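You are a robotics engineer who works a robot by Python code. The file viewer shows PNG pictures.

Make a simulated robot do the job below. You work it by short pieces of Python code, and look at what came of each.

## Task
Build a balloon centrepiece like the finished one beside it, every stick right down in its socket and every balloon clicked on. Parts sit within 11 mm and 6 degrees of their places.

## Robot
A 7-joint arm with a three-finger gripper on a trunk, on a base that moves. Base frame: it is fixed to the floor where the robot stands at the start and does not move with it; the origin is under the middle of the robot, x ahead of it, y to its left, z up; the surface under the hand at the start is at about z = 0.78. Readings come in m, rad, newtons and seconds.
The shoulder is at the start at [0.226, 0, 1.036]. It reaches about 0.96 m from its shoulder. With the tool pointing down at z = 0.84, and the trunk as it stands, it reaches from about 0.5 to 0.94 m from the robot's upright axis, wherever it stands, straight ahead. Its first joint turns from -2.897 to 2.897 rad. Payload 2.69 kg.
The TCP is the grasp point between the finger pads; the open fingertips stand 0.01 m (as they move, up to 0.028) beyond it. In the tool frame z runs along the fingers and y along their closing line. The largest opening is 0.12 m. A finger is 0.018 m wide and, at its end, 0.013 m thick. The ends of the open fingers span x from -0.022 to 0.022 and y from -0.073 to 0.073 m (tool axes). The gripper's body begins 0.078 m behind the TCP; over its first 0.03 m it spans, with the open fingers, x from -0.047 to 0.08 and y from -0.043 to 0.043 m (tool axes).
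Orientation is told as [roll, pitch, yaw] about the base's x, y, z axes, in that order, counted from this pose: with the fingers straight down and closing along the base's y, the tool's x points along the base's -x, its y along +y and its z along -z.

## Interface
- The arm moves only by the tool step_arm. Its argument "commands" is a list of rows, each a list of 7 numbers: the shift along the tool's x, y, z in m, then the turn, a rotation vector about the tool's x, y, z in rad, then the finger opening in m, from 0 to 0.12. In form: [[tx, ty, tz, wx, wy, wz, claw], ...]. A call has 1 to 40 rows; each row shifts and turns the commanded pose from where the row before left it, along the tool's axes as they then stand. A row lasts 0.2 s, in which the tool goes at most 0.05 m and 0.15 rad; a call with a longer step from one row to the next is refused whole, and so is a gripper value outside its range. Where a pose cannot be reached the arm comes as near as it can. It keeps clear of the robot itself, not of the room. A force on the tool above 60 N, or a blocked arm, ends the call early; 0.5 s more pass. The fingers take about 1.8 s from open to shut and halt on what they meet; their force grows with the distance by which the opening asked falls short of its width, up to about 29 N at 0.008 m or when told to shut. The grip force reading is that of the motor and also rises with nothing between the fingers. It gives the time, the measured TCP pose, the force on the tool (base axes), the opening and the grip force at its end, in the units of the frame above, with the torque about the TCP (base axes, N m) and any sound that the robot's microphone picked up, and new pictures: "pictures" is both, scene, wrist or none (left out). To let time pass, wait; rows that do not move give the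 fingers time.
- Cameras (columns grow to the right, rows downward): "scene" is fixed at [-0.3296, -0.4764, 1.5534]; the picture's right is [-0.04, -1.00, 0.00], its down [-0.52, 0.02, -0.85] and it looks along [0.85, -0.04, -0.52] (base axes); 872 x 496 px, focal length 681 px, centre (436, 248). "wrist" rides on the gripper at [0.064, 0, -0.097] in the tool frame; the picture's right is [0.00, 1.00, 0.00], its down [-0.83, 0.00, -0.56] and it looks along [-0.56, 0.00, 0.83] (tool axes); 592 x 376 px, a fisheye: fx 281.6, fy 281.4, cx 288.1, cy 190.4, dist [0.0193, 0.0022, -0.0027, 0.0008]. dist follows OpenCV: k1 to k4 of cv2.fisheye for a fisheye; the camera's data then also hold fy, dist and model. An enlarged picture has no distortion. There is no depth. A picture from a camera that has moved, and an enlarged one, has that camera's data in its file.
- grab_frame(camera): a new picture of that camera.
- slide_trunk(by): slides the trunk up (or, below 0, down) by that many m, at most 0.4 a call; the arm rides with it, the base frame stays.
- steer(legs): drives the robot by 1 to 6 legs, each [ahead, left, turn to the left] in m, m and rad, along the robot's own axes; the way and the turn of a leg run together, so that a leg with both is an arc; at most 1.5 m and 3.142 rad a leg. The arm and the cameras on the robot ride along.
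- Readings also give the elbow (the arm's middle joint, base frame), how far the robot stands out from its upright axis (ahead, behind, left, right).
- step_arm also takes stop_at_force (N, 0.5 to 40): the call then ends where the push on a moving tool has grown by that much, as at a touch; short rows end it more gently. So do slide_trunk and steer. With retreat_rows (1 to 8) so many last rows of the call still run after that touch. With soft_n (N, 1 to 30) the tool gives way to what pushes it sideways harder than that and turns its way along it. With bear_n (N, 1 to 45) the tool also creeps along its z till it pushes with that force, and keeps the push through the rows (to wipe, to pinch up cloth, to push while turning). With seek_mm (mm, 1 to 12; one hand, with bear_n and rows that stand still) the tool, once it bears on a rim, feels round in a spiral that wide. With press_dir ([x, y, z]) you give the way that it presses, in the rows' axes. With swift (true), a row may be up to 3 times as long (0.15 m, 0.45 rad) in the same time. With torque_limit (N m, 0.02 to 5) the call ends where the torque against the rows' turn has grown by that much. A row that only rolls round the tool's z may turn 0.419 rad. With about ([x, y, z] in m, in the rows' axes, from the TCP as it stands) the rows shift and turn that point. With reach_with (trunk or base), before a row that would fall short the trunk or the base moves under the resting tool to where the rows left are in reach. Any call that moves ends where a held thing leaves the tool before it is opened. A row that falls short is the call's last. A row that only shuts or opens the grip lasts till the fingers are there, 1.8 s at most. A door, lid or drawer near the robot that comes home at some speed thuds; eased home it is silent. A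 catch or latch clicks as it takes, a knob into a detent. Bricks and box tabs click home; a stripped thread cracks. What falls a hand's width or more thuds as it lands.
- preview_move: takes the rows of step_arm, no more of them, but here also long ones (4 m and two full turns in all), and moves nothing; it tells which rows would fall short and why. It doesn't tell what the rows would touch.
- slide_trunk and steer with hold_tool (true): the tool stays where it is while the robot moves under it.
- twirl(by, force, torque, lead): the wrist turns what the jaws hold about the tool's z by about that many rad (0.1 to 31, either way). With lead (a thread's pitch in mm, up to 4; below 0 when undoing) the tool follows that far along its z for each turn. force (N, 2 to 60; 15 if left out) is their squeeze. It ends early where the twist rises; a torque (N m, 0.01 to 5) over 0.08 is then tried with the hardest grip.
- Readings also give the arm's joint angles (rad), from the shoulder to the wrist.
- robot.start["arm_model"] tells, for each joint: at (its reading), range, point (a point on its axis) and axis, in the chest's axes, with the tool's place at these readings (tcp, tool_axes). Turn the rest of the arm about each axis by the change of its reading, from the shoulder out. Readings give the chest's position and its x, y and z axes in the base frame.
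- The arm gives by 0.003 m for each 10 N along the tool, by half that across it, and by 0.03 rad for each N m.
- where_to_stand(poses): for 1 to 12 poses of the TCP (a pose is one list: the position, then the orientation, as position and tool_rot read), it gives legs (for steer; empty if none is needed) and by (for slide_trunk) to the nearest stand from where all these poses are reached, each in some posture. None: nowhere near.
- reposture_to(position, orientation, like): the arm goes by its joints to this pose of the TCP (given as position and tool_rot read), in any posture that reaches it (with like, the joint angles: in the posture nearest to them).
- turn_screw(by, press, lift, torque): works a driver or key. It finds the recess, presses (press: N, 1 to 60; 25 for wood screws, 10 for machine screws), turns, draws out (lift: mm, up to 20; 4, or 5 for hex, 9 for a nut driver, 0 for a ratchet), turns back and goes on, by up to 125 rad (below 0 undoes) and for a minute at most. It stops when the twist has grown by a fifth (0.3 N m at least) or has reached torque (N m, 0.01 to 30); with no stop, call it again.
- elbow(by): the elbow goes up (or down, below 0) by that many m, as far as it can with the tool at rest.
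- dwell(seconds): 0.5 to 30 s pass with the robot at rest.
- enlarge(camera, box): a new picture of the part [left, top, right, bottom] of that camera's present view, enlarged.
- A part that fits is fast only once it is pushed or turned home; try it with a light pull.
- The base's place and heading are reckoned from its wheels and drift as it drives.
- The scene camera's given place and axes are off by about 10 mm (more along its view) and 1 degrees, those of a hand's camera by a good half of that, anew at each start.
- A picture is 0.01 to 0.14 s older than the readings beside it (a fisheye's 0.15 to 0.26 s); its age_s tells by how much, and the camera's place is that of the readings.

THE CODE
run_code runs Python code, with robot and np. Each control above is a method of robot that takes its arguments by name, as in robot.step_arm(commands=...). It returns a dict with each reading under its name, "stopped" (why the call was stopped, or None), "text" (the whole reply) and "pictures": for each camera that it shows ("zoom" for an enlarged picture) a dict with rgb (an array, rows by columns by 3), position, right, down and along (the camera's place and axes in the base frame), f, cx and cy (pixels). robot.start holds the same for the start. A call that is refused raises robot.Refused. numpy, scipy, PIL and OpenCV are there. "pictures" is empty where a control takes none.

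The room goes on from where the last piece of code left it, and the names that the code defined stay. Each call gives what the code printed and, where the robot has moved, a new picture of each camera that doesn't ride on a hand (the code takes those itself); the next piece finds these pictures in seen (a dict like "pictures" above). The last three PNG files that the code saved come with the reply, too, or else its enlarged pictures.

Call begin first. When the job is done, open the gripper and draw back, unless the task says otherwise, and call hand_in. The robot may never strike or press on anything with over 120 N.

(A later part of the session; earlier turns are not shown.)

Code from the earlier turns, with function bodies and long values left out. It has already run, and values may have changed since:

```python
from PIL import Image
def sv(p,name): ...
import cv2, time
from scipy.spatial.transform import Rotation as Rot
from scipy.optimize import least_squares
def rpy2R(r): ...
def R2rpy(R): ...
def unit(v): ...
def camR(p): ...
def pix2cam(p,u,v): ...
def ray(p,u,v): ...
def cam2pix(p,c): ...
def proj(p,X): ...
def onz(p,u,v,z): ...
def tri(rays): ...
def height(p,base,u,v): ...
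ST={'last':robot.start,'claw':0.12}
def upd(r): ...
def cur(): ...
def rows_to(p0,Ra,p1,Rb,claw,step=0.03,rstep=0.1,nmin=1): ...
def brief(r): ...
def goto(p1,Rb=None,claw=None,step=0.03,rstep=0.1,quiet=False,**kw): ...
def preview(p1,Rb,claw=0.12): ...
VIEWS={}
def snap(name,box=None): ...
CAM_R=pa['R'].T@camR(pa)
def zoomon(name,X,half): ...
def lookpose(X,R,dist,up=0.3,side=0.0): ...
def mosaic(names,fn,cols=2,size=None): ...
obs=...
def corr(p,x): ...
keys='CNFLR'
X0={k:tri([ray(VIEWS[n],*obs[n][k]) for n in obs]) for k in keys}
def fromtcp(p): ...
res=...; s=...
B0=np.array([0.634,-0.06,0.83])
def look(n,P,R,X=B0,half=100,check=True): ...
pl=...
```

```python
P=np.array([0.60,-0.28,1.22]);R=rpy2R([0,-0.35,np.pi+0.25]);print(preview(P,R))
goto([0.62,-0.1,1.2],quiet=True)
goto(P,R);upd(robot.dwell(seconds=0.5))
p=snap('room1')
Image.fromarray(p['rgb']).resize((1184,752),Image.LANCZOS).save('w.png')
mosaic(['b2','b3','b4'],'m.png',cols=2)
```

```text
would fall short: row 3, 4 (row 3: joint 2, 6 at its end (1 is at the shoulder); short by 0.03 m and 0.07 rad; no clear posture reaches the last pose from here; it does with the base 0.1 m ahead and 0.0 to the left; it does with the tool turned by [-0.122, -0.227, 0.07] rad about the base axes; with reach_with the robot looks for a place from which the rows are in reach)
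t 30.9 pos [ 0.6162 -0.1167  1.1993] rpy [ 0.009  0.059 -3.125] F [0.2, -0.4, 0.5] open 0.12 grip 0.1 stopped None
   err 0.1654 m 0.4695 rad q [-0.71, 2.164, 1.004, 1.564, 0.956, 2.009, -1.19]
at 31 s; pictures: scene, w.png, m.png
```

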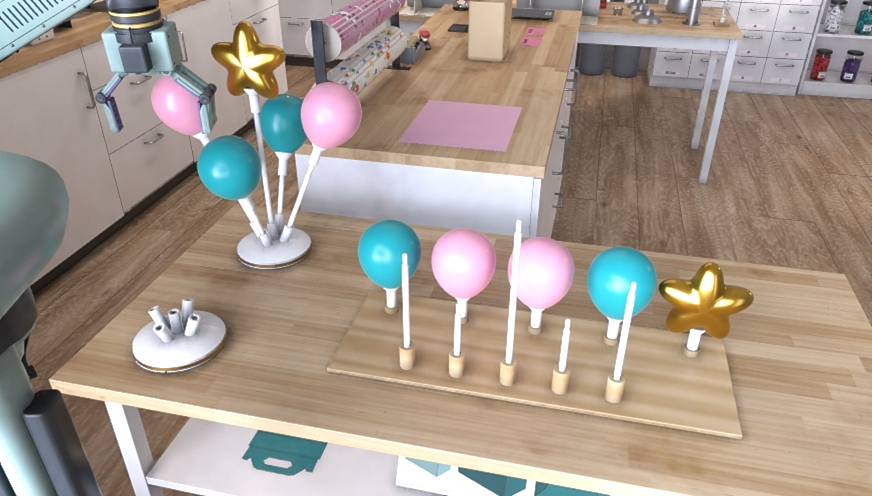

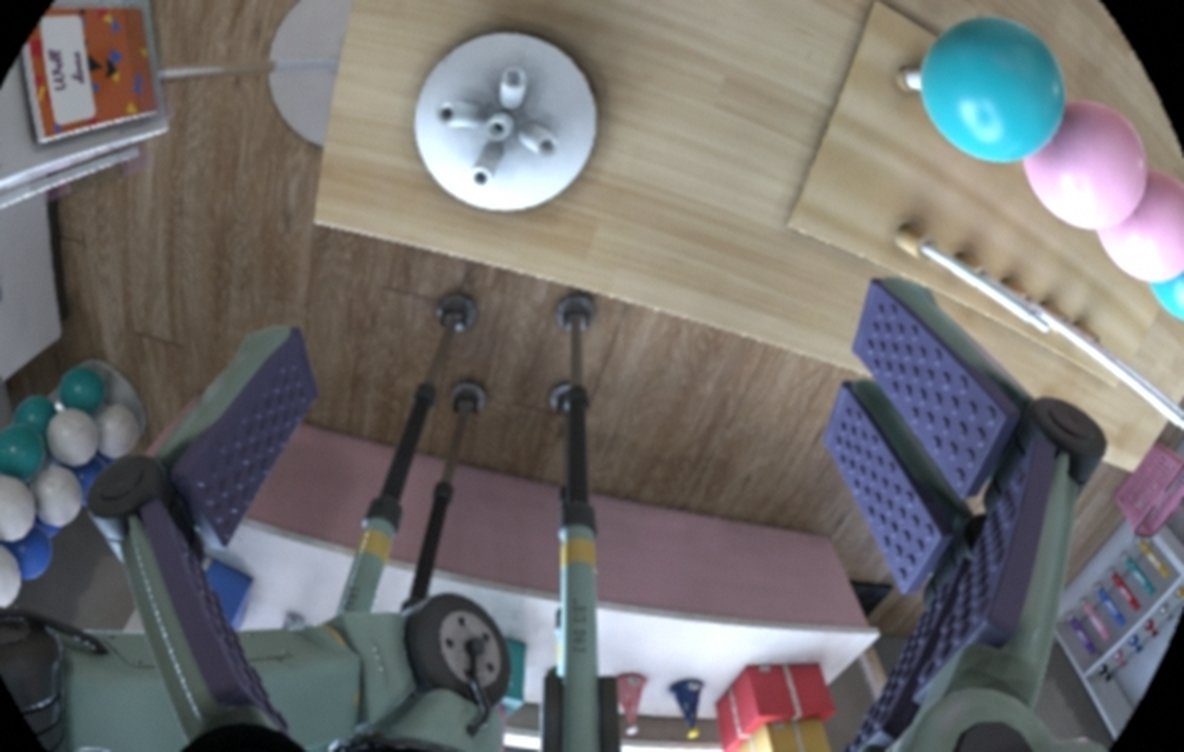

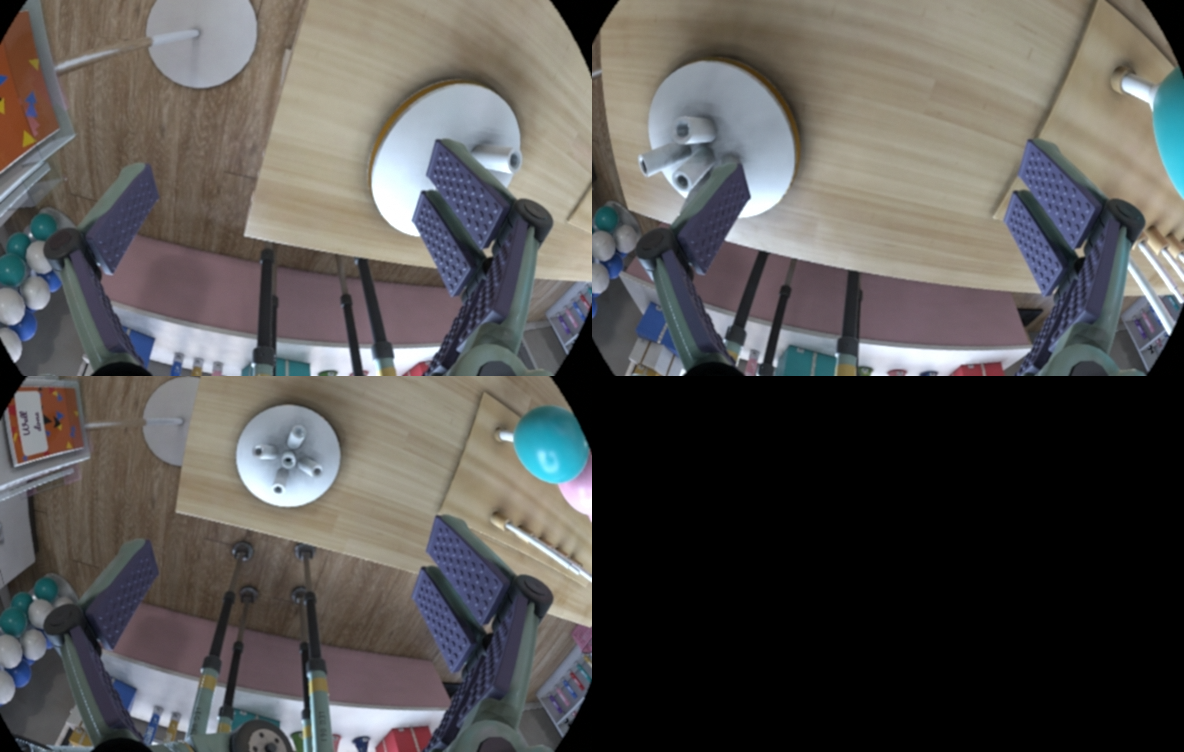

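```python
p=VIEWS['room1']
for n,(u,v) in [('counterL',(310,425)),('counterM',(600,495)),('counterR',(830,535)),('foot1',(457,312)),('foot2',(577,312)),('foot3',(468,398)),('balloons',(120,410)),('stand',(350,60))]:
    print(n,onz(p,u/2,v/2,0.0))
X,e=tri([ray(VIEWS['b2'],197,34),ray(VIEWS['b4'],184,46)]);print('card stand foot',X,e)
X,e=tri([ray(VIEWS['b2'],73,131),ray(VIEWS['b4'],85,72),ray(p,80,57)]);print('card corner',X,e)
AM=robot.start['arm_model']
qa=np.array(AM['at']);qr=np.array(AM['range']);AP=np.array(AM['point']);AA=np.array([unit(a) for a in AM['axis']]);TCP0=np.array(AM['tcp']);TA0=np.array(AM['tool_axes']).T
def rodr(a,t):
    K=np.array([[0,-a[2],a[1]],[a[2],0,-a[0]],[-a[1],a[0],0]]);return np.eye(3)+np.sin(t)*K+(1-np.cos(t))*K@K
def fk(q):
    R=np.eye(3);t=np.zeros(3);pts=[];axs=[]
    for i in range(7):
        pts.append(R@AP[i]+t);axs.append(R@AA[i])
        Ri=rodr(AA[i],q[i]-qa[i]);t=t+R@(AP[i]-Ri@AP[i]);R=R@Ri
    return R@TCP0+t,R@TA0,np.array(pts),np.array(axs)
r=ST['last'];pp,RR,pts,axs=fk(r['joint angles']);print(pp+r['chest position'],r['position'],pts[3]+r['chest position'],r['elbow'],R2rpy(RR),r['tool_rot'])
print(fk(np.zeros(7)))
```

```text
counterL [-0.2564  0.6563  0.    ]
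counterM [-0.4962 -0.227   0.    ]
counterR [-0.7154 -1.0696  0.    ]
foot1 [0.1094 0.1622 0.    ]
foot2 [ 0.1122 -0.1422  0.    ]
foot3 [-0.148   0.1521  0.    ]
balloons [-0.2333  1.451   0.    ]
stand [0.7459 0.3857 0.    ]
card stand foot [ 0.7296  0.4115 -0.0499] [np.float64(0.0032025341352512828), np.float64(0.0032025341352511717)]
card corner [0.6815 0.28   0.8103] [np.float64(0.008087975013981012), np.float64(0.003821510254246242), np.float64(0.004272428385459765)]
[ 0.6162 -0.1162  1.198 ] [0.6163, -0.1169, 1.1991] [0.4636 0.1663 1.2515] [0.4635, 0.1653, 1.254] [ 0.0105  0.0573 -3.1261] [0.011, 0.059, -3.125]
(array([ 0.1   , -0.0001, -0.9554]), array([[-1.    ,  0.0001, -0.    ],
       [ 0.0001,  1.    , -0.0002],
       [ 0.    , -0.0002, -1.    ]]), array([[ 0.1   ,  0.    ,  0.1   ],
       [ 0.1   ,  0.    ,  0.    ],
       [ 0.1   , -0.    , -0.108 ],
       [ 0.1353, -0.    , -0.36  ],
       [ 0.1   , -0.    , -0.4751],
       [ 0.1001, -0.    , -0.72  ],
       [ 0.1001, -0.0001, -0.79  ]]), array([[ 0.    ,  0.    , -1.    ],
       [-0.    , -1.    ,  0.    ],
       [ 0.    , -0.    , -1.    ],
       [-0.    , -1.    ,  0.0001],
       [ 0.    , -0.    , -1.    ],
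       [-0.0001, -1.    ,  0.0001],
       [-0.    , -0.0002, -1.    ]]))
at 31 s; pictures: none, as the robot has not moved
```

```python
D=np.deg2rad
def Rh(az,dn,roll=0):
    return rpy2R([0,np.pi/2-D(dn),D(az)+np.pi])@Rot.from_rotvec([0,0,D(roll)]).as_matrix()
def chest():
    r=ST['last'];return np.array(r['chest position']),np.array(r['chest axes']).T
def ik(P,R,q0,ch=None,it=60):
    c,A=ch if ch is not None else chest()
    Pt=A.T@(np.array(P)-c);Rt=A.T@R;q=np.array(q0,float)
    for k in range(it):
        p,Rc,pts,axs=fk(q);e=np.r_[Pt-p,0.3*Rot.from_matrix(Rt@Rc.T).as_rotvec()]
        if np.linalg.norm(e)<2e-4: return q,True
        J=np.r_[np.cross(axs,p-pts).T,0.3*axs.T];w=np.ones(7)
        for _ in range(3):
            Jw=J*w;dq=w*(Jw.T@np.linalg.solve(Jw@Jw.T+1e-4*np.eye(6),e))
            bad=((q<=qr[:,0]+1e-6)&(dq<0))|((q>=qr[:,1]-1e-6)&(dq>0))
            if not bad.any():break
            w[bad]=0
        m=np.abs(dq).max()
        if m>0.4:dq*=0.4/m
        q=np.clip(q+dq,qr[:,0],qr[:,1])
    return q,False
def margin(q): return np.min(np.minimum(q-qr[:,0],qr[:,1]-q))
def simpath(P1,R1,q0=None,p0=None,Ra=None,ch=None,n=None):
    if q0 is None: q0=ST['last']['joint angles'];p0,Ra=cur()
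    rv=Rot.from_matrix(Ra.T@R1).as_rotvec();n=n or int(max(2,np.linalg.norm(P1-p0)/0.02,np.linalg.norm(rv)/0.08));qs=[];q=q0;ok=True
    for i in range(1,n+1):
        q,o=ik(p0+(P1-p0)*i/n,Ra@Rot.from_rotvec(rv*i/n).as_matrix(),q,ch);qs.append(q);ok&=o
    return qs,ok
def safe(P,R,**kw):
    t=preview(P,R)
    if 'every row' not in t: print('NOT MOVED:',t);return None
    return goto(P,R,**kw)
for P,az,dn in [([0.62,-0.25,1.1],10,30),([0.62,-0.25,1.15],10,10),([0.62,-0.30,1.05],-20,20),([0.66,-0.27,0.95],-60,30),([0.66,-0.27,0.9],-75,20),([0.68,0.0,1.1],-20,20),([0.68,0.0,1.1],-20,0)]:
    R=Rh(az,dn);qs,ok=simpath(np.array(P),R);c,A=chest()
    print(P,az,dn,ok,qs[-1],A@fk(qs[-1])[2][3]+c,preview(P,R))
```

```text
[0.62, -0.25, 1.1] 10 30 True [-0.3259  2.1642  1.279   2.1954  1.8662  1.9375 -1.9681] [0.5138 0.0627 1.2448] every row is in reach
[0.62, -0.25, 1.15] 10 10 False [-0.3519  2.1642  1.2927  2.2863  2.2027  2.0071 -1.8993] [0.5124 0.0701 1.2444] would fall short: row 7 (row 7: joint 2, 6 at its end (1 is at the shoulder); short by 0.021 m and 0.209 rad; another posture of the arm reaches the last pose; with reach_with the robot looks for a place from which the rows are in reach)
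[0.62, -0.3, 1.05] -20 20 True [-0.4852  2.1642  1.413   2.4587  2.3042  1.4575 -1.9124] [0.5031 0.1079 1.2409] every row is in reach
[0.66, -0.27, 0.95] -60 30 True [-0.8581  1.3628  1.3753  2.3363  2.0434  0.8982 -0.5085] [0.4831 0.2459 0.9674] every row is in reach
[0.66, -0.27, 0.9] -75 20 True [-0.9656  1.0518  1.4671  2.2138  1.7237  0.7442  0.2226] [0.4334 0.2396 0.8597] every row is in reach
[0.68, 0.0, 1.1] -20 20 True [-1.3444  1.3552  0.922   2.4948  2.0075  1.2149 -0.748 ] [0.333  0.3418 0.9788] every row is in reach
[0.68, 0.0, 1.1] -20 0 False [-1.4779  1.1911  1.1488  2.5656  2.418   0.8443 -0.7933] [0.2892 0.3363 0.915 ] would fall short: row 7, 8 (row 7: joint 4 at its end (1 is at the shoulder); short by 0.009 m and 0.087 rad; the last pose is in reach with the trunk moved by -0.1 m; with reach_with the robot looks for a place from which the rows are in reach)
at 31 s; pictures: scene
```

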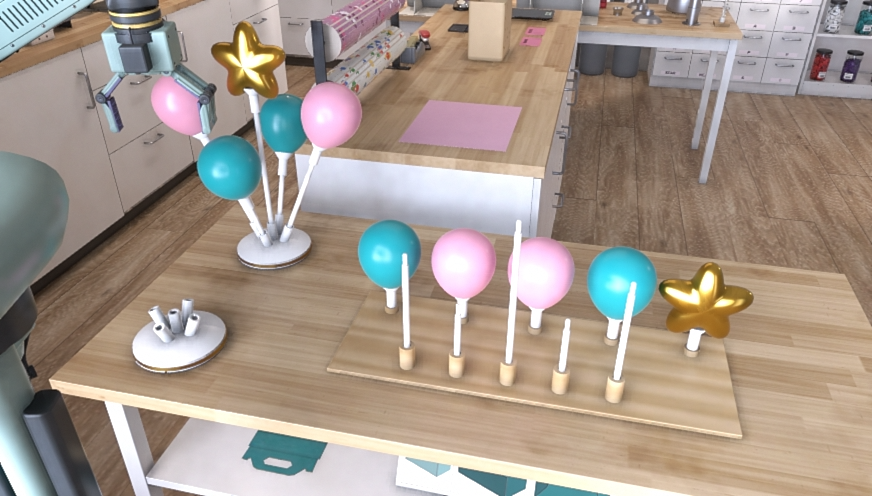

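```python
r=safe([0.62,-0.28,1.08],Rh(-10,25,90));upd(robot.dwell(seconds=0.5));print(ST['last']['elbow'])
p=snap('m1');z=zoomon('m1z',[0.94,-0.18,1.02],170)
Image.fromarray(np.rot90(p['rgb'],-1)).resize((752,1184),Image.LANCZOS).save('w.png');sv(z,'z1.png')
```

```text
t 35.8 pos [ 0.6204 -0.2798  1.0781] rpy [-1.138  0.001  1.403] F [-0.2, 0.5, -1.1] open 0.12 grip 0.1 stopped None
   err 0.0020 m 0.0077 rad q [-0.407, 2.026, 1.258, 2.368, 2.138, 1.752, -0.225]
[0.5348, 0.094, 1.2041]
at 36 s; pictures: scene, w.png, z1.png
```

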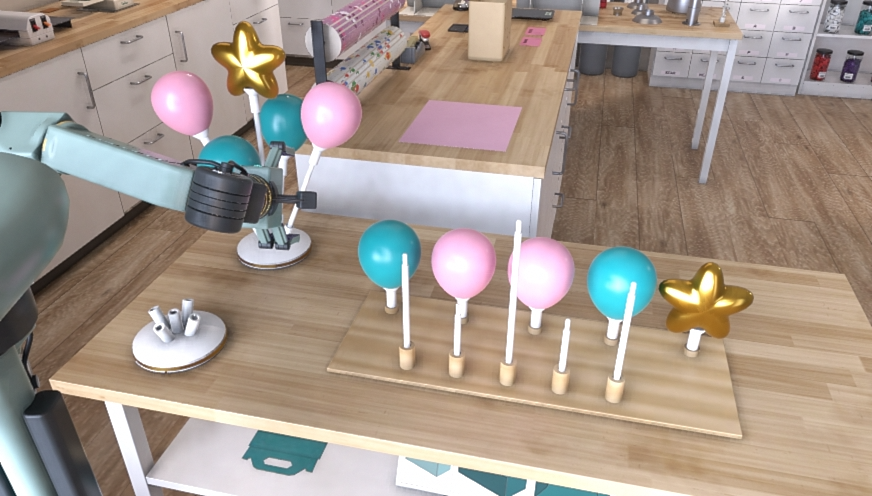

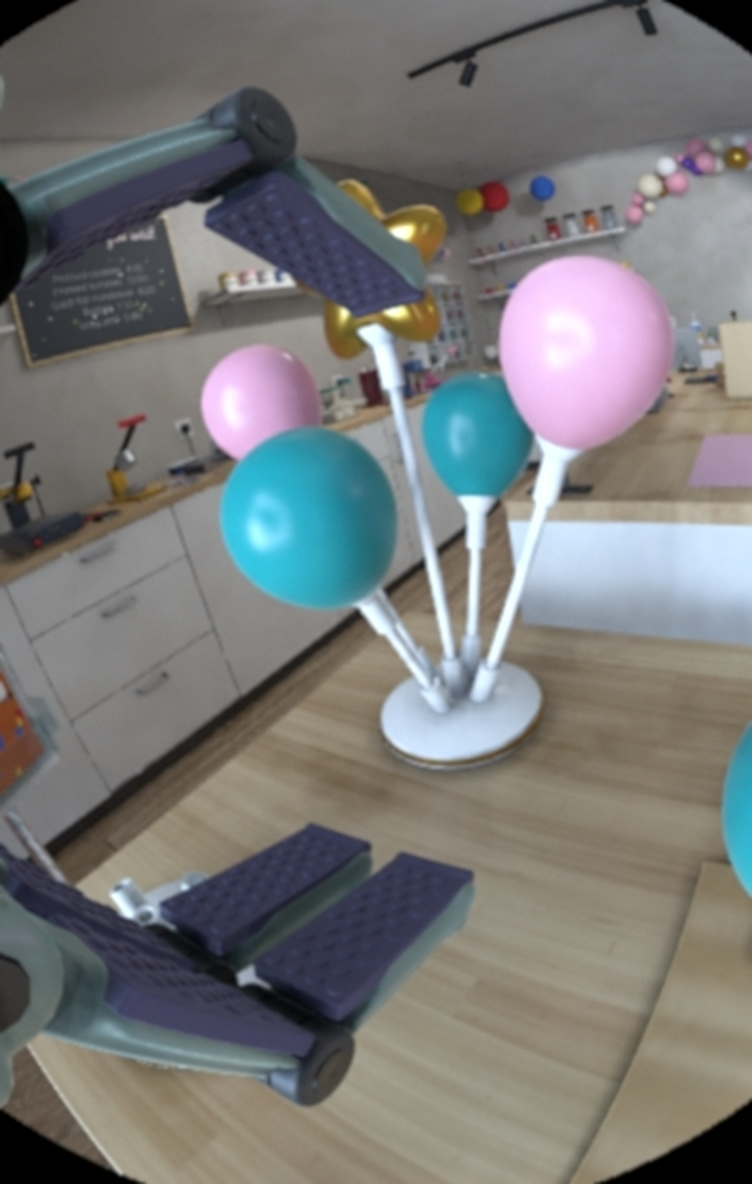

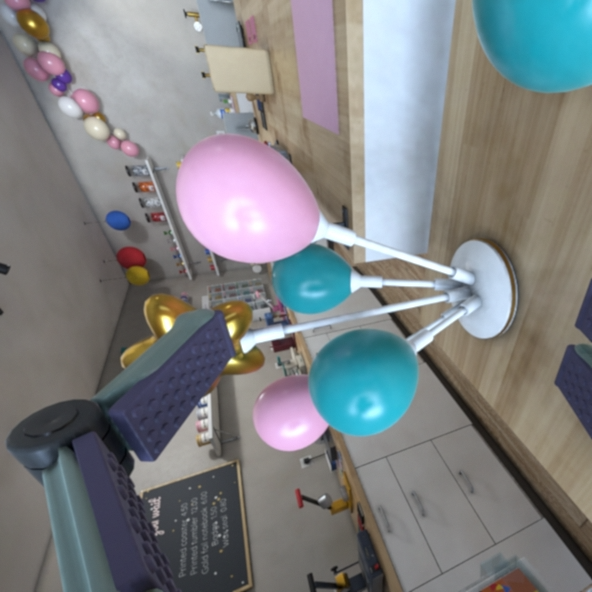

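```python
M0=np.array([0.94,-0.18,1.02]);STAR=np.array([0.94,-0.18,1.21])
for n,P,R in [('m2',[0.62,-0.28,1.12],Rh(0,15,90)),('m3',[0.74,-0.36,1.18],Rh(25,25,90)),('m4',[0.68,-0.02,1.15],Rh(-42,20,90))]:
    if n=='m4': safe([0.64,-0.22,1.15],Rh(-15,20,90),quiet=True)
    r=safe(P,R,quiet=True)
    if r is None: continue
    upd(robot.dwell(seconds=0.5));print(ST['last']['elbow'])
    snap(n);zoomon(n+'z',M0,170);zoomon(n+'s',STAR,55);zoomon(n+'b',[0.94,-0.18,0.85],55)
mosaic([np.rot90(VIEWS[n+s]['rgb'],-1) for s in 'zs' for n in ['m2','m3','m4'] if n in VIEWS],'m.png',cols=3)
```

```text
[0.5272, 0.0528, 1.2312]
[0.5182, -0.096, 1.2327]
t 42.0 pos [ 0.6362 -0.2224  1.1489] rpy [-1.224  0.     1.314] F [0.3, 0.4, 0.3] open 0.12 grip 0.1 stopped None
   err 0.0046 m 0.0055 rad q [-0.649, 1.888, 0.988, 2.416, 2.159, 1.676, 0.084]
t 43.9 pos [ 0.6848 -0.0206  1.1499] rpy [-1.223  0.     0.832] F [-0.7, -0.2, 1.0] open 0.12 grip 0.0 stopped None
   err 0.0048 m 0.0059 rad q [-1.21, 1.29, 0.747, 2.246, 1.562, 1.192, 1.337]
[0.3744, 0.3218, 0.9612]
at 44 s; pictures: scene, m.png
```

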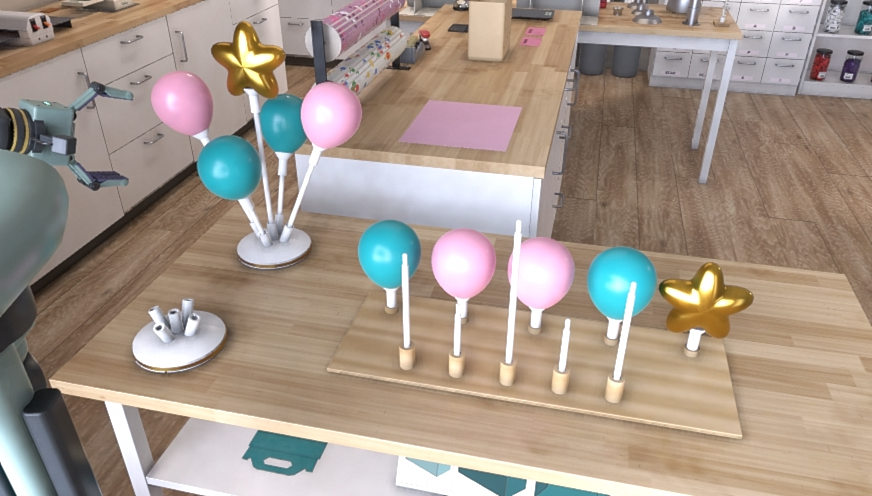

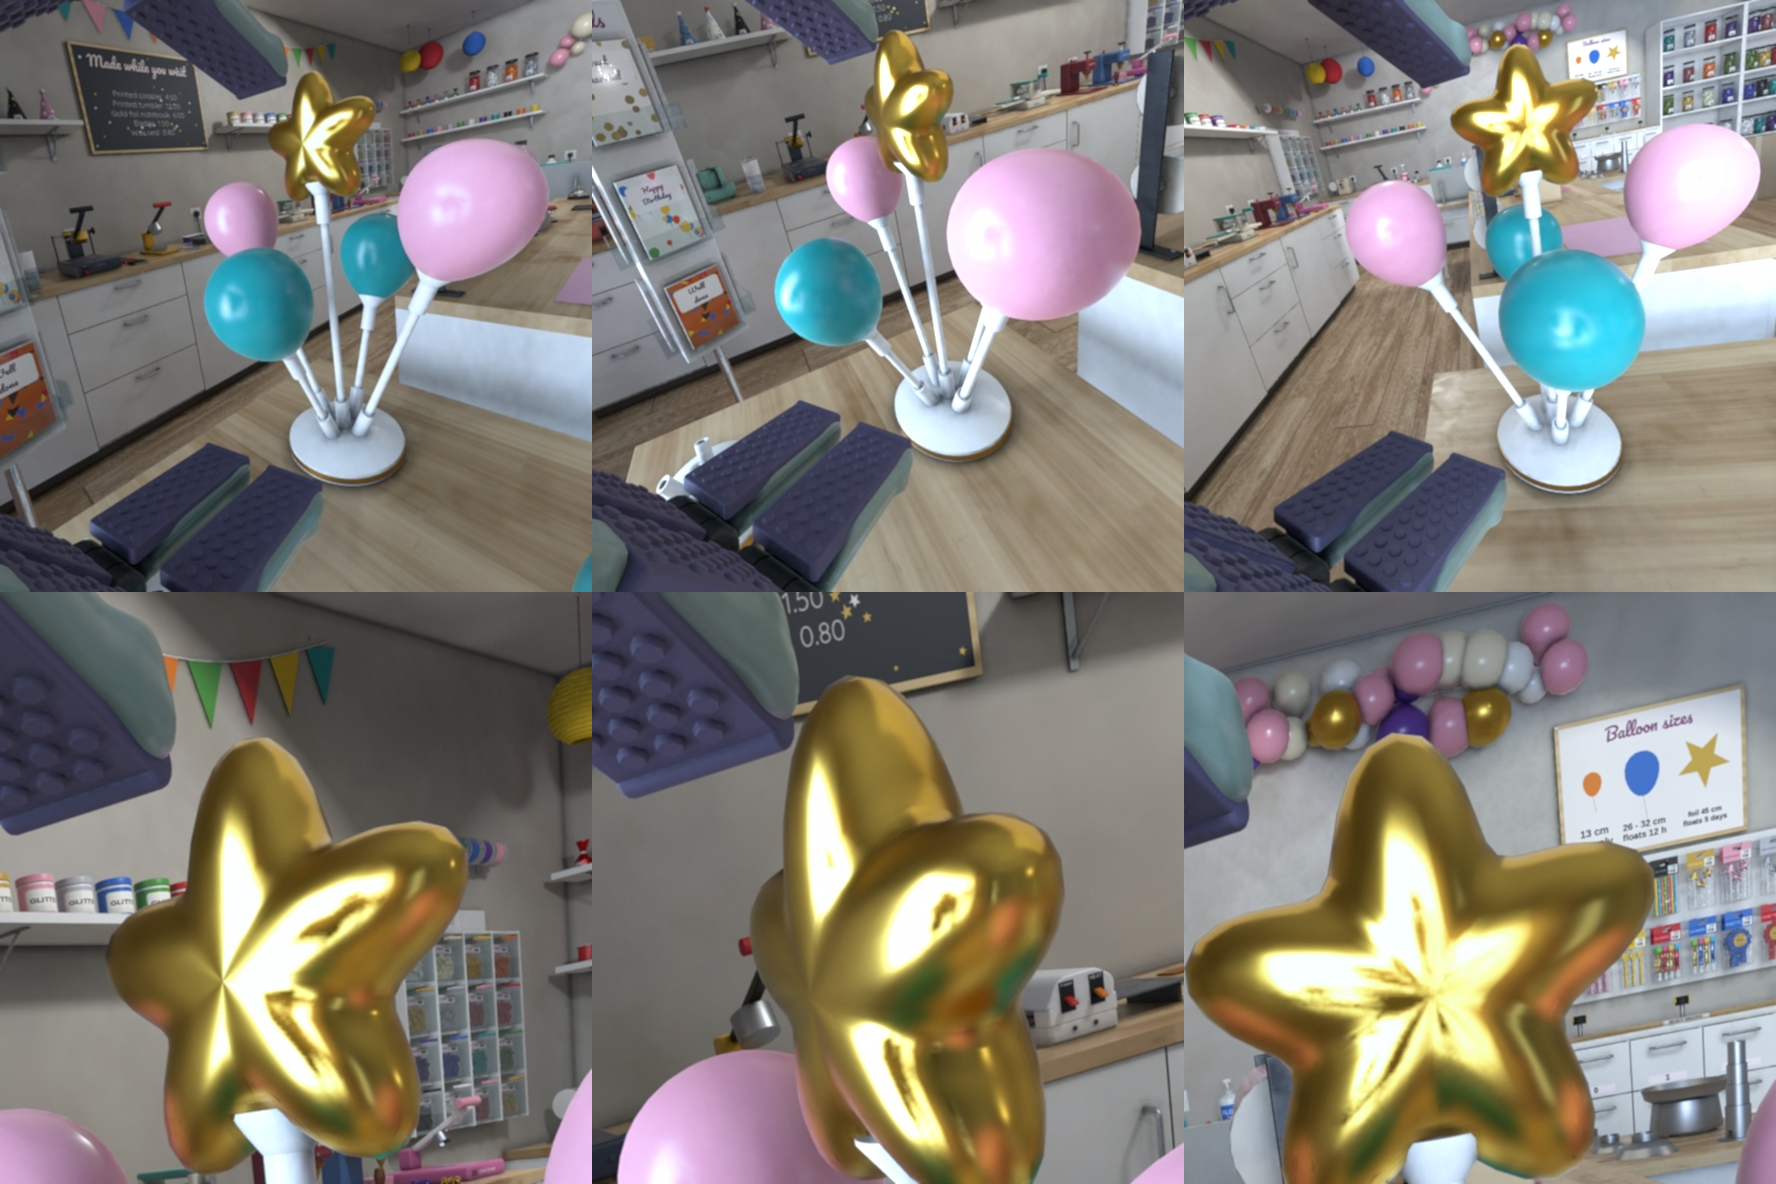

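```python
sift=cv2.SIFT_create(contrastThreshold=0.012,edgeThreshold=8)
full=[n for n in ['a1','a2','a3','a4','a5','a6','a7','b2','b3','b4','room1','m1','m2','m3','m4']]
mask=np.full((376,592),255,np.uint8)
cv2.fillPoly(mask,[np.array([[118,155],[160,155],[166,205],[118,280],[160,376],[60,376],[35,235]]),np.array([[428,130],[470,132],[565,205],[545,376],[420,376],[445,300],[403,225]])],0)
yy,xx=np.mgrid[:376,:592];mask[np.hypot(xx-288,yy-190)>305]=0
FE={}
def feats(n):
    p=VIEWS[n];g=cv2.cvtColor(p['rgb'],cv2.COLOR_RGB2GRAY)
    g=cv2.createCLAHE(2.0,(4,4)).apply(g)
    kp,de=sift.detectAndCompute(g,mask if p.get('model')=='fisheye' else None)
    uv=np.array([k.pt for k in kp]);c=np.array([pix2cam(p,*a) for a in uv])
    FE[n]=(uv,de,c)
for n in full: feats(n)
print([len(FE[n][0]) for n in full])
bf=cv2.BFMatcher()
pairs=[]
for i,a in enumerate(full):
    for b in full[i+1:]:
        ms=[m for m,m2 in bf.knnMatch(FE[a][1],FE[b][1],k=2) if m.distance<0.72*m2.distance]
        pa,pb=VIEWS[a],VIEWS[b];bl=unit(pb['position']-pa['position']);good=[]
        for m in ms:
            da=camR(pa)@FE[a][2][m.queryIdx];db=camR(pb)@FE[b][2][m.trainIdx]
            nrm=np.cross(bl,da)
            if abs(unit(nrm)@db)<0.04 and np.linalg.norm(nrm)>0.2:
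                X,e=tri([(pa['position'],da),(pb['position'],db)])
                if ((X-pa['position'])@da>0.12 and (X-pb['position'])@db>0.12) or da@db>0.999: good.append((m.queryIdx,m.trainIdx))
        if len(good)>=8: pairs.append((a,b,np.array(good)));print(a,b,len(ms),len(good),end='; ')
```

```text
[1511, 1116, 1556, 1614, 1947, 1683, 1827, 1789, 962, 2073, 2149, 1429, 1405, 1570, 1581]
a1 a2 98 83; a1 a3 81 65; a1 a4 119 109; a1 a5 169 151; a1 a6 109 95; a1 a7 133 119; a1 b2 78 64; a1 b3 30 21; a1 b4 123 93; a1 room1 107 89; a1 m1 27 18; a1 m2 28 11; a1 m3 25 13; a1 m4 25 12; a2 a3 27 11; a2 a4 87 59; a2 a5 62 41; a2 a6 109 94; a2 a7 57 40; a2 b3 31 14; a2 b4 43 35; a2 room1 44 29; a2 m1 36 16; a2 m2 37 24; a2 m3 36 16; a2 m4 34 23; a3 a4 55 39; a3 a5 43 38; a3 a6 34 23; a3 a7 65 51; a3 b2 92 85; a3 b3 20 9; a3 b4 64 31; a3 room1 32 13; a3 m1 21 10; a4 a5 101 82; a4 a6 78 63; a4 a7 99 83; a4 b2 61 48; a4 b3 34 12; a4 b4 71 54; a4 room1 47 38; a4 m1 37 10; a4 m2 24 9; a4 m4 88 73; a5 a6 169 153; a5 a7 230 214; a5 b2 80 66; a5 b3 27 10; a5 b4 141 130; a5 room1 140 120; a5 m2 21 10; a5 m4 53 39; a6 a7 132 107; a6 b2 43 23; a6 b3 35 9; a6 b4 90 75; a6 room1 109 94; a6 m1 32 14; a6 m2 51 20; a6 m3 42 22; a6 m4 44 32; a7 b2 65 54; a7 b3 48 30; a7 b4 223 197; a7 room1 211 179; a7 m1 21 8; a7 m3 30 10; a7 m4 25 8; b2 b3 43 25; b2 b4 175 149; b2 room1 133 110; b3 b4 40 31; b3 room1 39 29; b3 m1 23 12; b3 m2 18 9; b4 room1 439 365; b4 m1 16 9; b4 m2 33 16; b4 m3 17 9; room1 m1 29 12; room1 m2 26 13; room1 m3 25 13; m1 m2 217 198; m1 m3 50 31; m1 m4 22 10; m2 m3 92 72; m2 m4 39 24; m3 m4 40 24;
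at 44 s; pictures: none, as the robot has not moved
```

```python
from scipy.sparse import lil_matrix
import scipy.sparse as sp, scipy.sparse.linalg as spl
par={}
def find(x):
    while par.setdefault(x,x)!=x: x=par[x]
    return x
for a,b,g in pairs:
    for i,j in g: par[find((a,i))]=find((b,j))
tr={}
for x in list(par): tr.setdefault(find(x),[]).append(x)
def orth(M): U,_,Vt=np.linalg.svd(M);return U@Vt
vi={n:i for i,n in enumerate(full)}
tracks=[]
for t in tr.values():
    if len({a for a,_ in t})<len(t): continue
    rays=[(VIEWS[a]['position'],camR(VIEWS[a])@FE[a][2][i]) for a,i in t]
    X,e=tri(rays);ds=[(X-o)@d for o,d in rays]
    if min(ds)<0.12 or max(ds)>8 or max(np.array(e)/ds)>0.03: continue
    tracks.append((X,[(vi[a],FE[a][2][i],1/281.) for a,i in t]))
for k in keys: tracks.append((X0[k][0],[(vi[n[:-1]],pix2cam(VIEWS[n],*obs[n][k]),1/685.) for n in obs]))
print(len(tracks))
def skew(v): return np.array([[0,-v[2],v[1]],[v[2],0,-v[0]],[-v[1],v[0],0]])
def BA(tracks,names,MT,MR,iters=12,sp_=0.0008,sr_=0.002,fixmount=False):
    nv=len(names);Cp=[VIEWS[n]['tcp']+VIEWS[n]['R']@MT for n in names];CR=[VIEWS[n]['R']@MR for n in names];Xs=[t[0].copy() for t in tracks]
    for it in range(iters):
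        N=6*nv+6;H=np.zeros((N,N));g=np.zeros(N);store=[];errs=[]
        for X,(_,ob) in zip(Xs,tracks):
            Hxx=np.eye(3)*1e-2;gx=np.zeros(3);W=np.zeros((N,3))
            for v,c,sg in ob:
                y=CR[v].T@(X-Cp[v]);L=np.linalg.norm(y);u=y/L;sg=sg*0.5 if sg>1/300 else sg
                r=(u-c)/sg;e=np.linalg.norm(r);errs.append(e);w=1/(1+(e/(8 if it<3 else 1.5))**2)
                Pj=(np.eye(3)-np.outer(u,u))/L/sg;Jx=Pj@CR[v].T;Jc=np.c_[-Jx,Pj@skew(y)]
                s=slice(6*v,6*v+6);H[s,s]+=w*Jc.T@Jc;g[s]+=w*Jc.T@r;Hxx+=w*Jx.T@Jx;gx+=w*Jx.T@r;W[s]+=w*Jc.T@Jx
            Hi=np.linalg.inv(Hxx);H-=W@Hi@W.T;g-=W@Hi@gx;store.append((Hi,gx,W))
        pr=[]
        for v,n in enumerate(names):
            Rt=CR[v]@MR.T;pt=Cp[v]-Rt@MT
            r=np.r_[(pt-VIEWS[n]['tcp'])/sp_,Rot.from_matrix(VIEWS[n]['R'].T@Rt).as_rotvec()/sr_];pr.append(r*np.r_[[sp_]*3,[sr_]*3])
            J=np.zeros((6,N));J[:3,6*v:6*v+3]=np.eye(3);A=Rt@skew(MT)@MR;J[:3,6*v+3:6*v+6]=A;J[:3,-6:-3]=-Rt;J[:3,-3:]=-A;J[3:,6*v+3:6*v+6]=MR;J[3:,-3:]=-MR
            J[:3]/=sp_;J[3:]/=sr_;H+=J.T@J;g+=J.T@r
        if fixmount: H[-6:,-6:]+=np.eye(6)*1e12
        d=-np.linalg.solve(H,g)
        for v in range(nv): Cp[v]=Cp[v]+d[6*v:6*v+3];CR[v]=CR[v]@Rot.from_rotvec(d[6*v+3:6*v+6]).as_matrix()
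        MT=MT+d[-6:-3];MR=MR@Rot.from_rotvec(d[-3:]).as_matrix()
        for i,(Hi,gx,W) in enumerate(store):
            dx=-Hi@(gx+W.T@d);m=np.linalg.norm(dx);Xs[i]=Xs[i]+dx*min(1,0.5/max(m,1e-9))
    print('median err',np.median(errs),'step',np.abs(d).max(),'mount sd',np.sqrt(np.diag(np.linalg.inv(H))[-6:]))
    return MT,MR,Cp,CR,Xs,np.array(pr)
t0=time.time()
MT,MR,Cp,CR,Xs,pr=BA(tracks,full,np.array([0.0635,-0.0008,-0.097]),orth(CAM_R))
print(time.time()-t0,MT,Rot.from_matrix(orth(CAM_R).T@MR).as_rotvec());print(np.round(pr*1000,1));print(np.array(Xs[-5:]))
print(np.round(1000*np.array([np.r_[CR[v].T@(VIEWS[n]['position']-Cp[v]),Rot.from_matrix(CR[v].T@orth(camR(VIEWS[n]))).as_rotvec()] for v,n in enumerate(full)]),1))
```

```text
2008
median err 0.37298302501906033 step 5.1663722961155104e-05 mount sd [0.0003 0.0003 0.0005 0.0006 0.0007 0.0009]
7.5491509437561035 [ 0.0624 -0.0018 -0.0903] [-0.0025  0.0091 -0.005 ]
[[ 0.2 -0.6 -1.   0.3  0.5  1.4]
 [-0.5  0.   0.3 -0.  -0.4  0.9]
 [ 0.3  0.4  0.2 -0.4  2.  -0.1]
 [-0.6  0.8 -0.5 -1.1 -2.   0.1]
 [ 1.   0.3 -0.7 -1.5  1.1 -1.3]
 [-0.2  0.1  1.4  0.   0.2 -1. ]
 [-0.4  0.4  0.6  0.7  2.  -1.8]
 [-0.4 -0.3  0.  -0.1 -1.5 -1.2]
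 [-0.1 -0.7  1.1  1.5  2.3  6.5]
 [-0.3  0.3 -1.1 -0.8 -0.8 -0.8]
 [ 0.4 -0.1 -0.   0.8 -1.3 -0.6]
 [-0.4  0.1 -0.4  0.9 -1.  -0.9]
 [ 0.2 -0.4  0.4 -2.1 -1.2  0.8]
 [ 0.8 -0.1 -0.6  2.3  0.4 -3.9]
 [ 0.1 -0.1  0.4 -0.4 -0.1  1.8]]
[[ 0.6342 -0.0601  0.8491]
 [ 0.5949 -0.0467  0.8464]
 [ 0.6736 -0.0735  0.8459]
 [ 0.6475 -0.0209  0.8472]
 [ 0.6212 -0.0995  0.8465]]
[[  1.6   2.8  -5.7   2.9  -8.7   5.3]
 [  0.5   3.8  -5.1   5.6  -8.5   1.9]
 [ -0.1   2.   -7.1   3.4  -6.6   3.2]
 [  2.5   3.1  -5.5   4.5  -9.9   2.6]
 [  0.5   2.1  -6.5   3.3  -8.3   2.8]
 [  0.    2.5  -5.9   4.2  -7.4   4.2]
 [  2.6   2.4  -5.6   2.8 -12.3   3.5]
 [  2.7   2.4  -5.9   3.2  -8.1   2.8]
 [  1.3   0.6  -5.9   0.2  -4.6  -2. ]
 [  2.8   1.9  -6.4   2.3  -7.1   2.2]
 [  2.9   2.2  -6.7   3.7  -9.1   1.4]
 [  1.5   1.6  -5.8   4.2  -8.2   3.3]
 [  0.9   1.   -4.7   2.6  -9.    3.6]
 [  0.8   1.1  -6.4   4.1  -7.1   1.4]
 [  0.8   2.4  -6.1   3.4  -8.5   0.7]]
at 44 s; pictures: none, as the robot has not moved
```

```python
OFFG=np.array([np.r_[CR[v].T@(VIEWS[n]['position']-Cp[v]),Rot.from_matrix(CR[v].T@orth(camR(VIEWS[n]))).as_rotvec()] for v,n in enumerate(full)]).mean(0)
BAPOSE={n:(Cp[v],CR[v]) for v,n in enumerate(full)}
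def cal(p):
    if isinstance(p,str):
        n=p;p=VIEWS[n]
        for b in (n,n[:-1]):
            if b in BAPOSE:
                q=dict(p);q['position']=BAPOSE[b][0];q['right'],q['down'],q['along']=BAPOSE[b][1].T;return q
    q=dict(p);Ra=p['R']@MR;pa=p['tcp']+p['R']@MT
    Rb=orth(camR(p))@Rot.from_rotvec(-OFFG[3:]).as_matrix();pb=p['position']-Rb@OFFG[:3]
    q['position']=0.6*pa+0.4*pb;q['right'],q['down'],q['along']=orth(Ra+Rb).T
    return q
def rr(x,y): return (y,591-x)
def T(d,f=lambda x,y:(x,y)):
    X,e=tri([ray(cal(n),*f(*uv)) for n,uv in d.items()]);return X,np.round(np.array(e)*1000,1)
print('cupC',T({'m2z':(324,224),'m3z':(328,204),'m4z':(351,217)},rr))
print('cupL',T({'m3z':(296,250),'m4z':(266,310)},rr))
print('starR',T({'m2s':(458,255),'m3s':(440,262),'m4s':(466,290)},rr))
print('starL',T({'m2s':(110,363),'m4s':(6,385)},rr))
print('starT',T({'m2s':(252,148),'m3s':(262,86),'m4s':(214,142)},rr))
print('starC',T({'m2s':(222,391),'m3s':(215,411),'m4s':(250,405)},rr))
mosaic([np.rot90(VIEWS[n+'b']['rgb'],-1) for n in ['m2','m3','m4']],'m.png',cols=3)
```

```text
cupC (array([ 0.9513, -0.174 ,  1.0939]), array([1.5, 1.2, 0.7]))
cupL (array([ 0.9772, -0.0652,  0.9972]), array([0.3, 0.3]))
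starR (array([ 0.9333, -0.243 ,  1.2123]), array([1.3, 2. , 3.2]))
starL (array([ 0.9652, -0.1017,  1.2105]), array([1.4, 1.4]))
starT (array([ 0.9518, -0.1742,  1.2658]), array([0.9, 0.7, 0.5]))
starC (array([ 0.9247, -0.1654,  1.1884]), array([0.2, 0.3, 0.5]))
at 44 s; pictures: m.png
```

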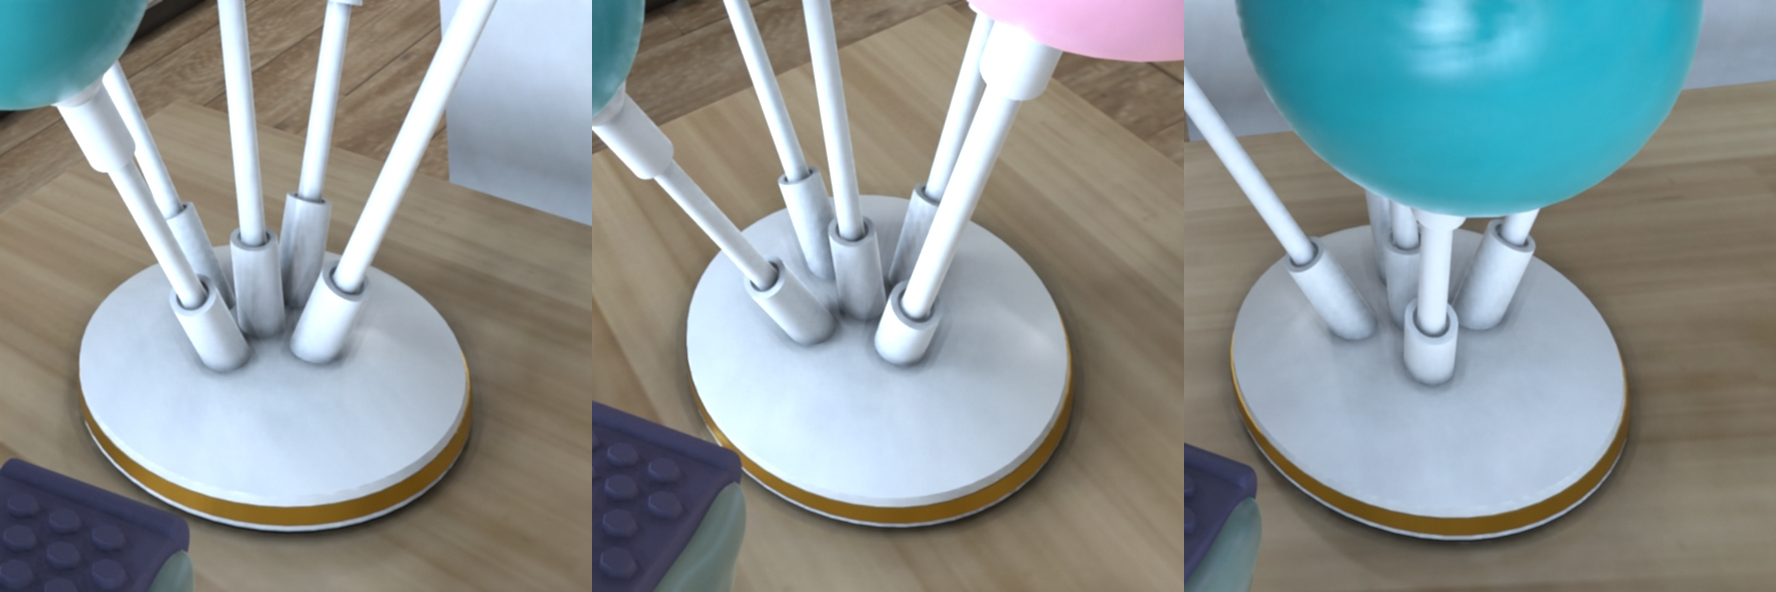

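```python
from scipy.ndimage import map_coordinates, gaussian_filter
def perp(a):
    a=unit(a);b=unit(np.cross(a,[0,0,1.]) if abs(a[2])<0.9 else np.cross(a,[1.,0,0]));return b,np.cross(a,b)
def cyl(cam,A,B,r,n=12,sides=(1,-1)):
    A=np.array(A,float);B=np.array(B,float);a=unit(B-A);o=cam['position'];v=o-A;v=v-a*(v@a);d=np.linalg.norm(v);v/=d;w=np.cross(a,v)
    t=np.linspace(0,1,n)[:,None];P=[];
    for s in sides: P.append(A+(B-A)*t+r*(v*r/d+s*w*np.sqrt(1-(r/d)**2)))
    P=np.vstack(P);return P,np.tile(a,(len(P),1))
def ring(C,a,r,n=24,a0=0,a1=2*np.pi,ref=None):
    a=unit(a)
    if ref is None: b,c=perp(a)
    else: b=unit(ref-a*(ref@a));c=np.cross(a,b)
    t=np.linspace(a0,a1,n,endpoint=False)[:,None]+(a1-a0)/n/2
    return C+r*(np.cos(t)*b+np.sin(t)*c),-np.sin(t)*b+np.cos(t)*c
def cat(l): return np.vstack([x[0] for x in l]),np.vstack([x[1] for x in l])
def smooth(cam):
    return np.stack([gaussian_filter(cam['rgb'][...,k].astype(np.float32),0.8) for k in range(3)],-1)
def search(img,uv,nr,w):
    s=np.arange(-w-1,w+1.01,0.5);X=uv[:,None,:]+s[None,:,None]*nr[:,None,:]
    pr=np.stack([map_coordinates(img[...,k],[X[...,1],X[...,0]],order=1,mode='nearest') for k in range(3)],-1)
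    g=np.linalg.norm(pr[:,2:]-pr[:,:-2],axis=-1);ss=s[1:-1]
    ism=np.zeros_like(g,bool);ism[:,1:-1]=(g[:,1:-1]>=g[:,2:])&(g[:,1:-1]>=g[:,:-2])
    sc=np.sqrt(g)*np.exp(-0.5*(ss/w)**2)*ism;i=np.clip(sc.argmax(1),1,len(ss)-2);k=np.arange(len(i))
    a,b,c=g[k,i-1],g[k,i],g[k,i+1];off=ss[i]+0.5*np.clip(0.5*(a-c)/np.minimum(a-2*b+c,-1e-6),-1,1)
    h,wd=img.shape[:2];ok=(sc.max(1)>0)&(b>3)&(uv[:,0]>3)&(uv[:,0]<wd-4)&(uv[:,1]>3)&(uv[:,1]<h-4)
    return off,ok*np.minimum(b/12,1)
def efit(x0,model,cams,ws=(8,5,3,2),prior=None,xs=1e-3,verbose=True):
    x=np.array(x0,float);imgs=[smooth(c) for c in cams]
    for w in ws:
        tg=[]
        for k,(c,im) in enumerate(zip(cams,imgs)):
            P,Tn=model(x,c,k);uv=proj(c,P);t=proj(c,P+1e-4*Tn)-uv;t/=np.linalg.norm(t,axis=1)[:,None]+1e-12;nr=np.c_[-t[:,1],t[:,0]]
            off,wt=search(im,uv,nr,w);tg.append((uv+off[:,None]*nr,nr,wt))
        def res(x):
            o=[((proj(c,model(x,c,k)[0])-q)*nr).sum(1)*wt for k,(c,(q,nr,wt)) in enumerate(zip(cams,tg))]
            if prior is not None: o.append(prior(x))
            return np.concatenate(o)
        s=least_squares(res,x,loss='cauchy',f_scale=max(0.7,w/4),x_scale=xs,max_nfev=30);x=s.x
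    if verbose: print('  fit median px %.2f'%np.median(np.abs(s.fun[s.fun!=0])))
    return x
def overlay(cam,P,col=(255,0,0),img=None,sc=1):
    im=np.ascontiguousarray(cam['rgb']).copy() if img is None else img
    if sc!=1 and img is None: im=cv2.resize(im,None,fx=sc,fy=sc,interpolation=cv2.INTER_CUBIC)
    for u,v in proj(cam,P):
        if abs(u)<5000 and abs(v)<5000: cv2.circle(im,(int(round(((u+.5)*sc-.5)*8)),int(round(((v+.5)*sc-.5)*8))),8,col,-1,cv2.LINE_AA,3)
    return im
def dirv(az,tilt): return np.array([np.sin(tilt)*np.cos(az),np.sin(tilt)*np.sin(az),np.cos(tilt)])
mc=[cal(n) for n in ['m1z','m2z','m3z','m4z','m2b','m3b','m4b']]
MB=np.array([0.9513,-0.174]);MODEL={}
for k,az,L in [('C',0,0.23),('F',-15,0.06),('L',75,0.15),('N',165,0.06),('R',-105,0.15)]:
    if k=='C': A=np.r_[MB,0.849];a=np.array([0,0,1.])
    else: A=np.r_[MB+0.0415*np.array([np.cos(D(az)),np.sin(D(az))]),0.8465];a=dirv(D(az),D(25))
    B=A+a*L
    def md(x,c,i): return cyl(c,A+[x[0],x[1],0]+0.005*a,B+[x[2],x[3],0],x[4],n=25)
    x=efit([0,0,0,0,0.0045],md,mc,prior=lambda x:np.array([(x[4]-0.0045)/0.0002]))
    A2=A+[x[0],x[1],0];B2=B+[x[2],x[3],0];d=unit(B2-A2);MODEL[k]=(A2,d,md(x,mc[0],0))
    print(k,A2,'az %.1f tilt %.1f r %.4f'%(np.rad2deg(np.arctan2(d[1],d[0])),np.rad2deg(np.arccos(d[2])),x[4]))
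ims=[np.rot90(overlay(c,np.vstack([cyl(c,A,A+d*(0.23 if k=='C' else 0.15 if k in 'LR' else 0.06),0.0045,n=8)[0] for k,(A,d,_) in MODEL.items()])),-1) for c in mc[1:]]
mosaic(ims,'m.png',cols=3)
```

```text
fit median px 0.24
C [ 0.9524 -0.172   0.849 ] az -136.3 tilt 0.1 r 0.0051
  fit median px 0.30
F [ 0.9921 -0.1827  0.8465] az -15.2 tilt 24.0 r 0.0049
  fit median px 0.27
L [ 0.9629 -0.1324  0.8465] az 75.3 tilt 23.9 r 0.0050
  fit median px 0.25
N [ 0.912  -0.1614  0.8465] az 164.9 tilt 23.9 r 0.0050
  fit median px 0.29
R [ 0.9403 -0.2117  0.8465] az -103.2 tilt 23.6 r 0.0045
at 44 s; pictures: m.png
```

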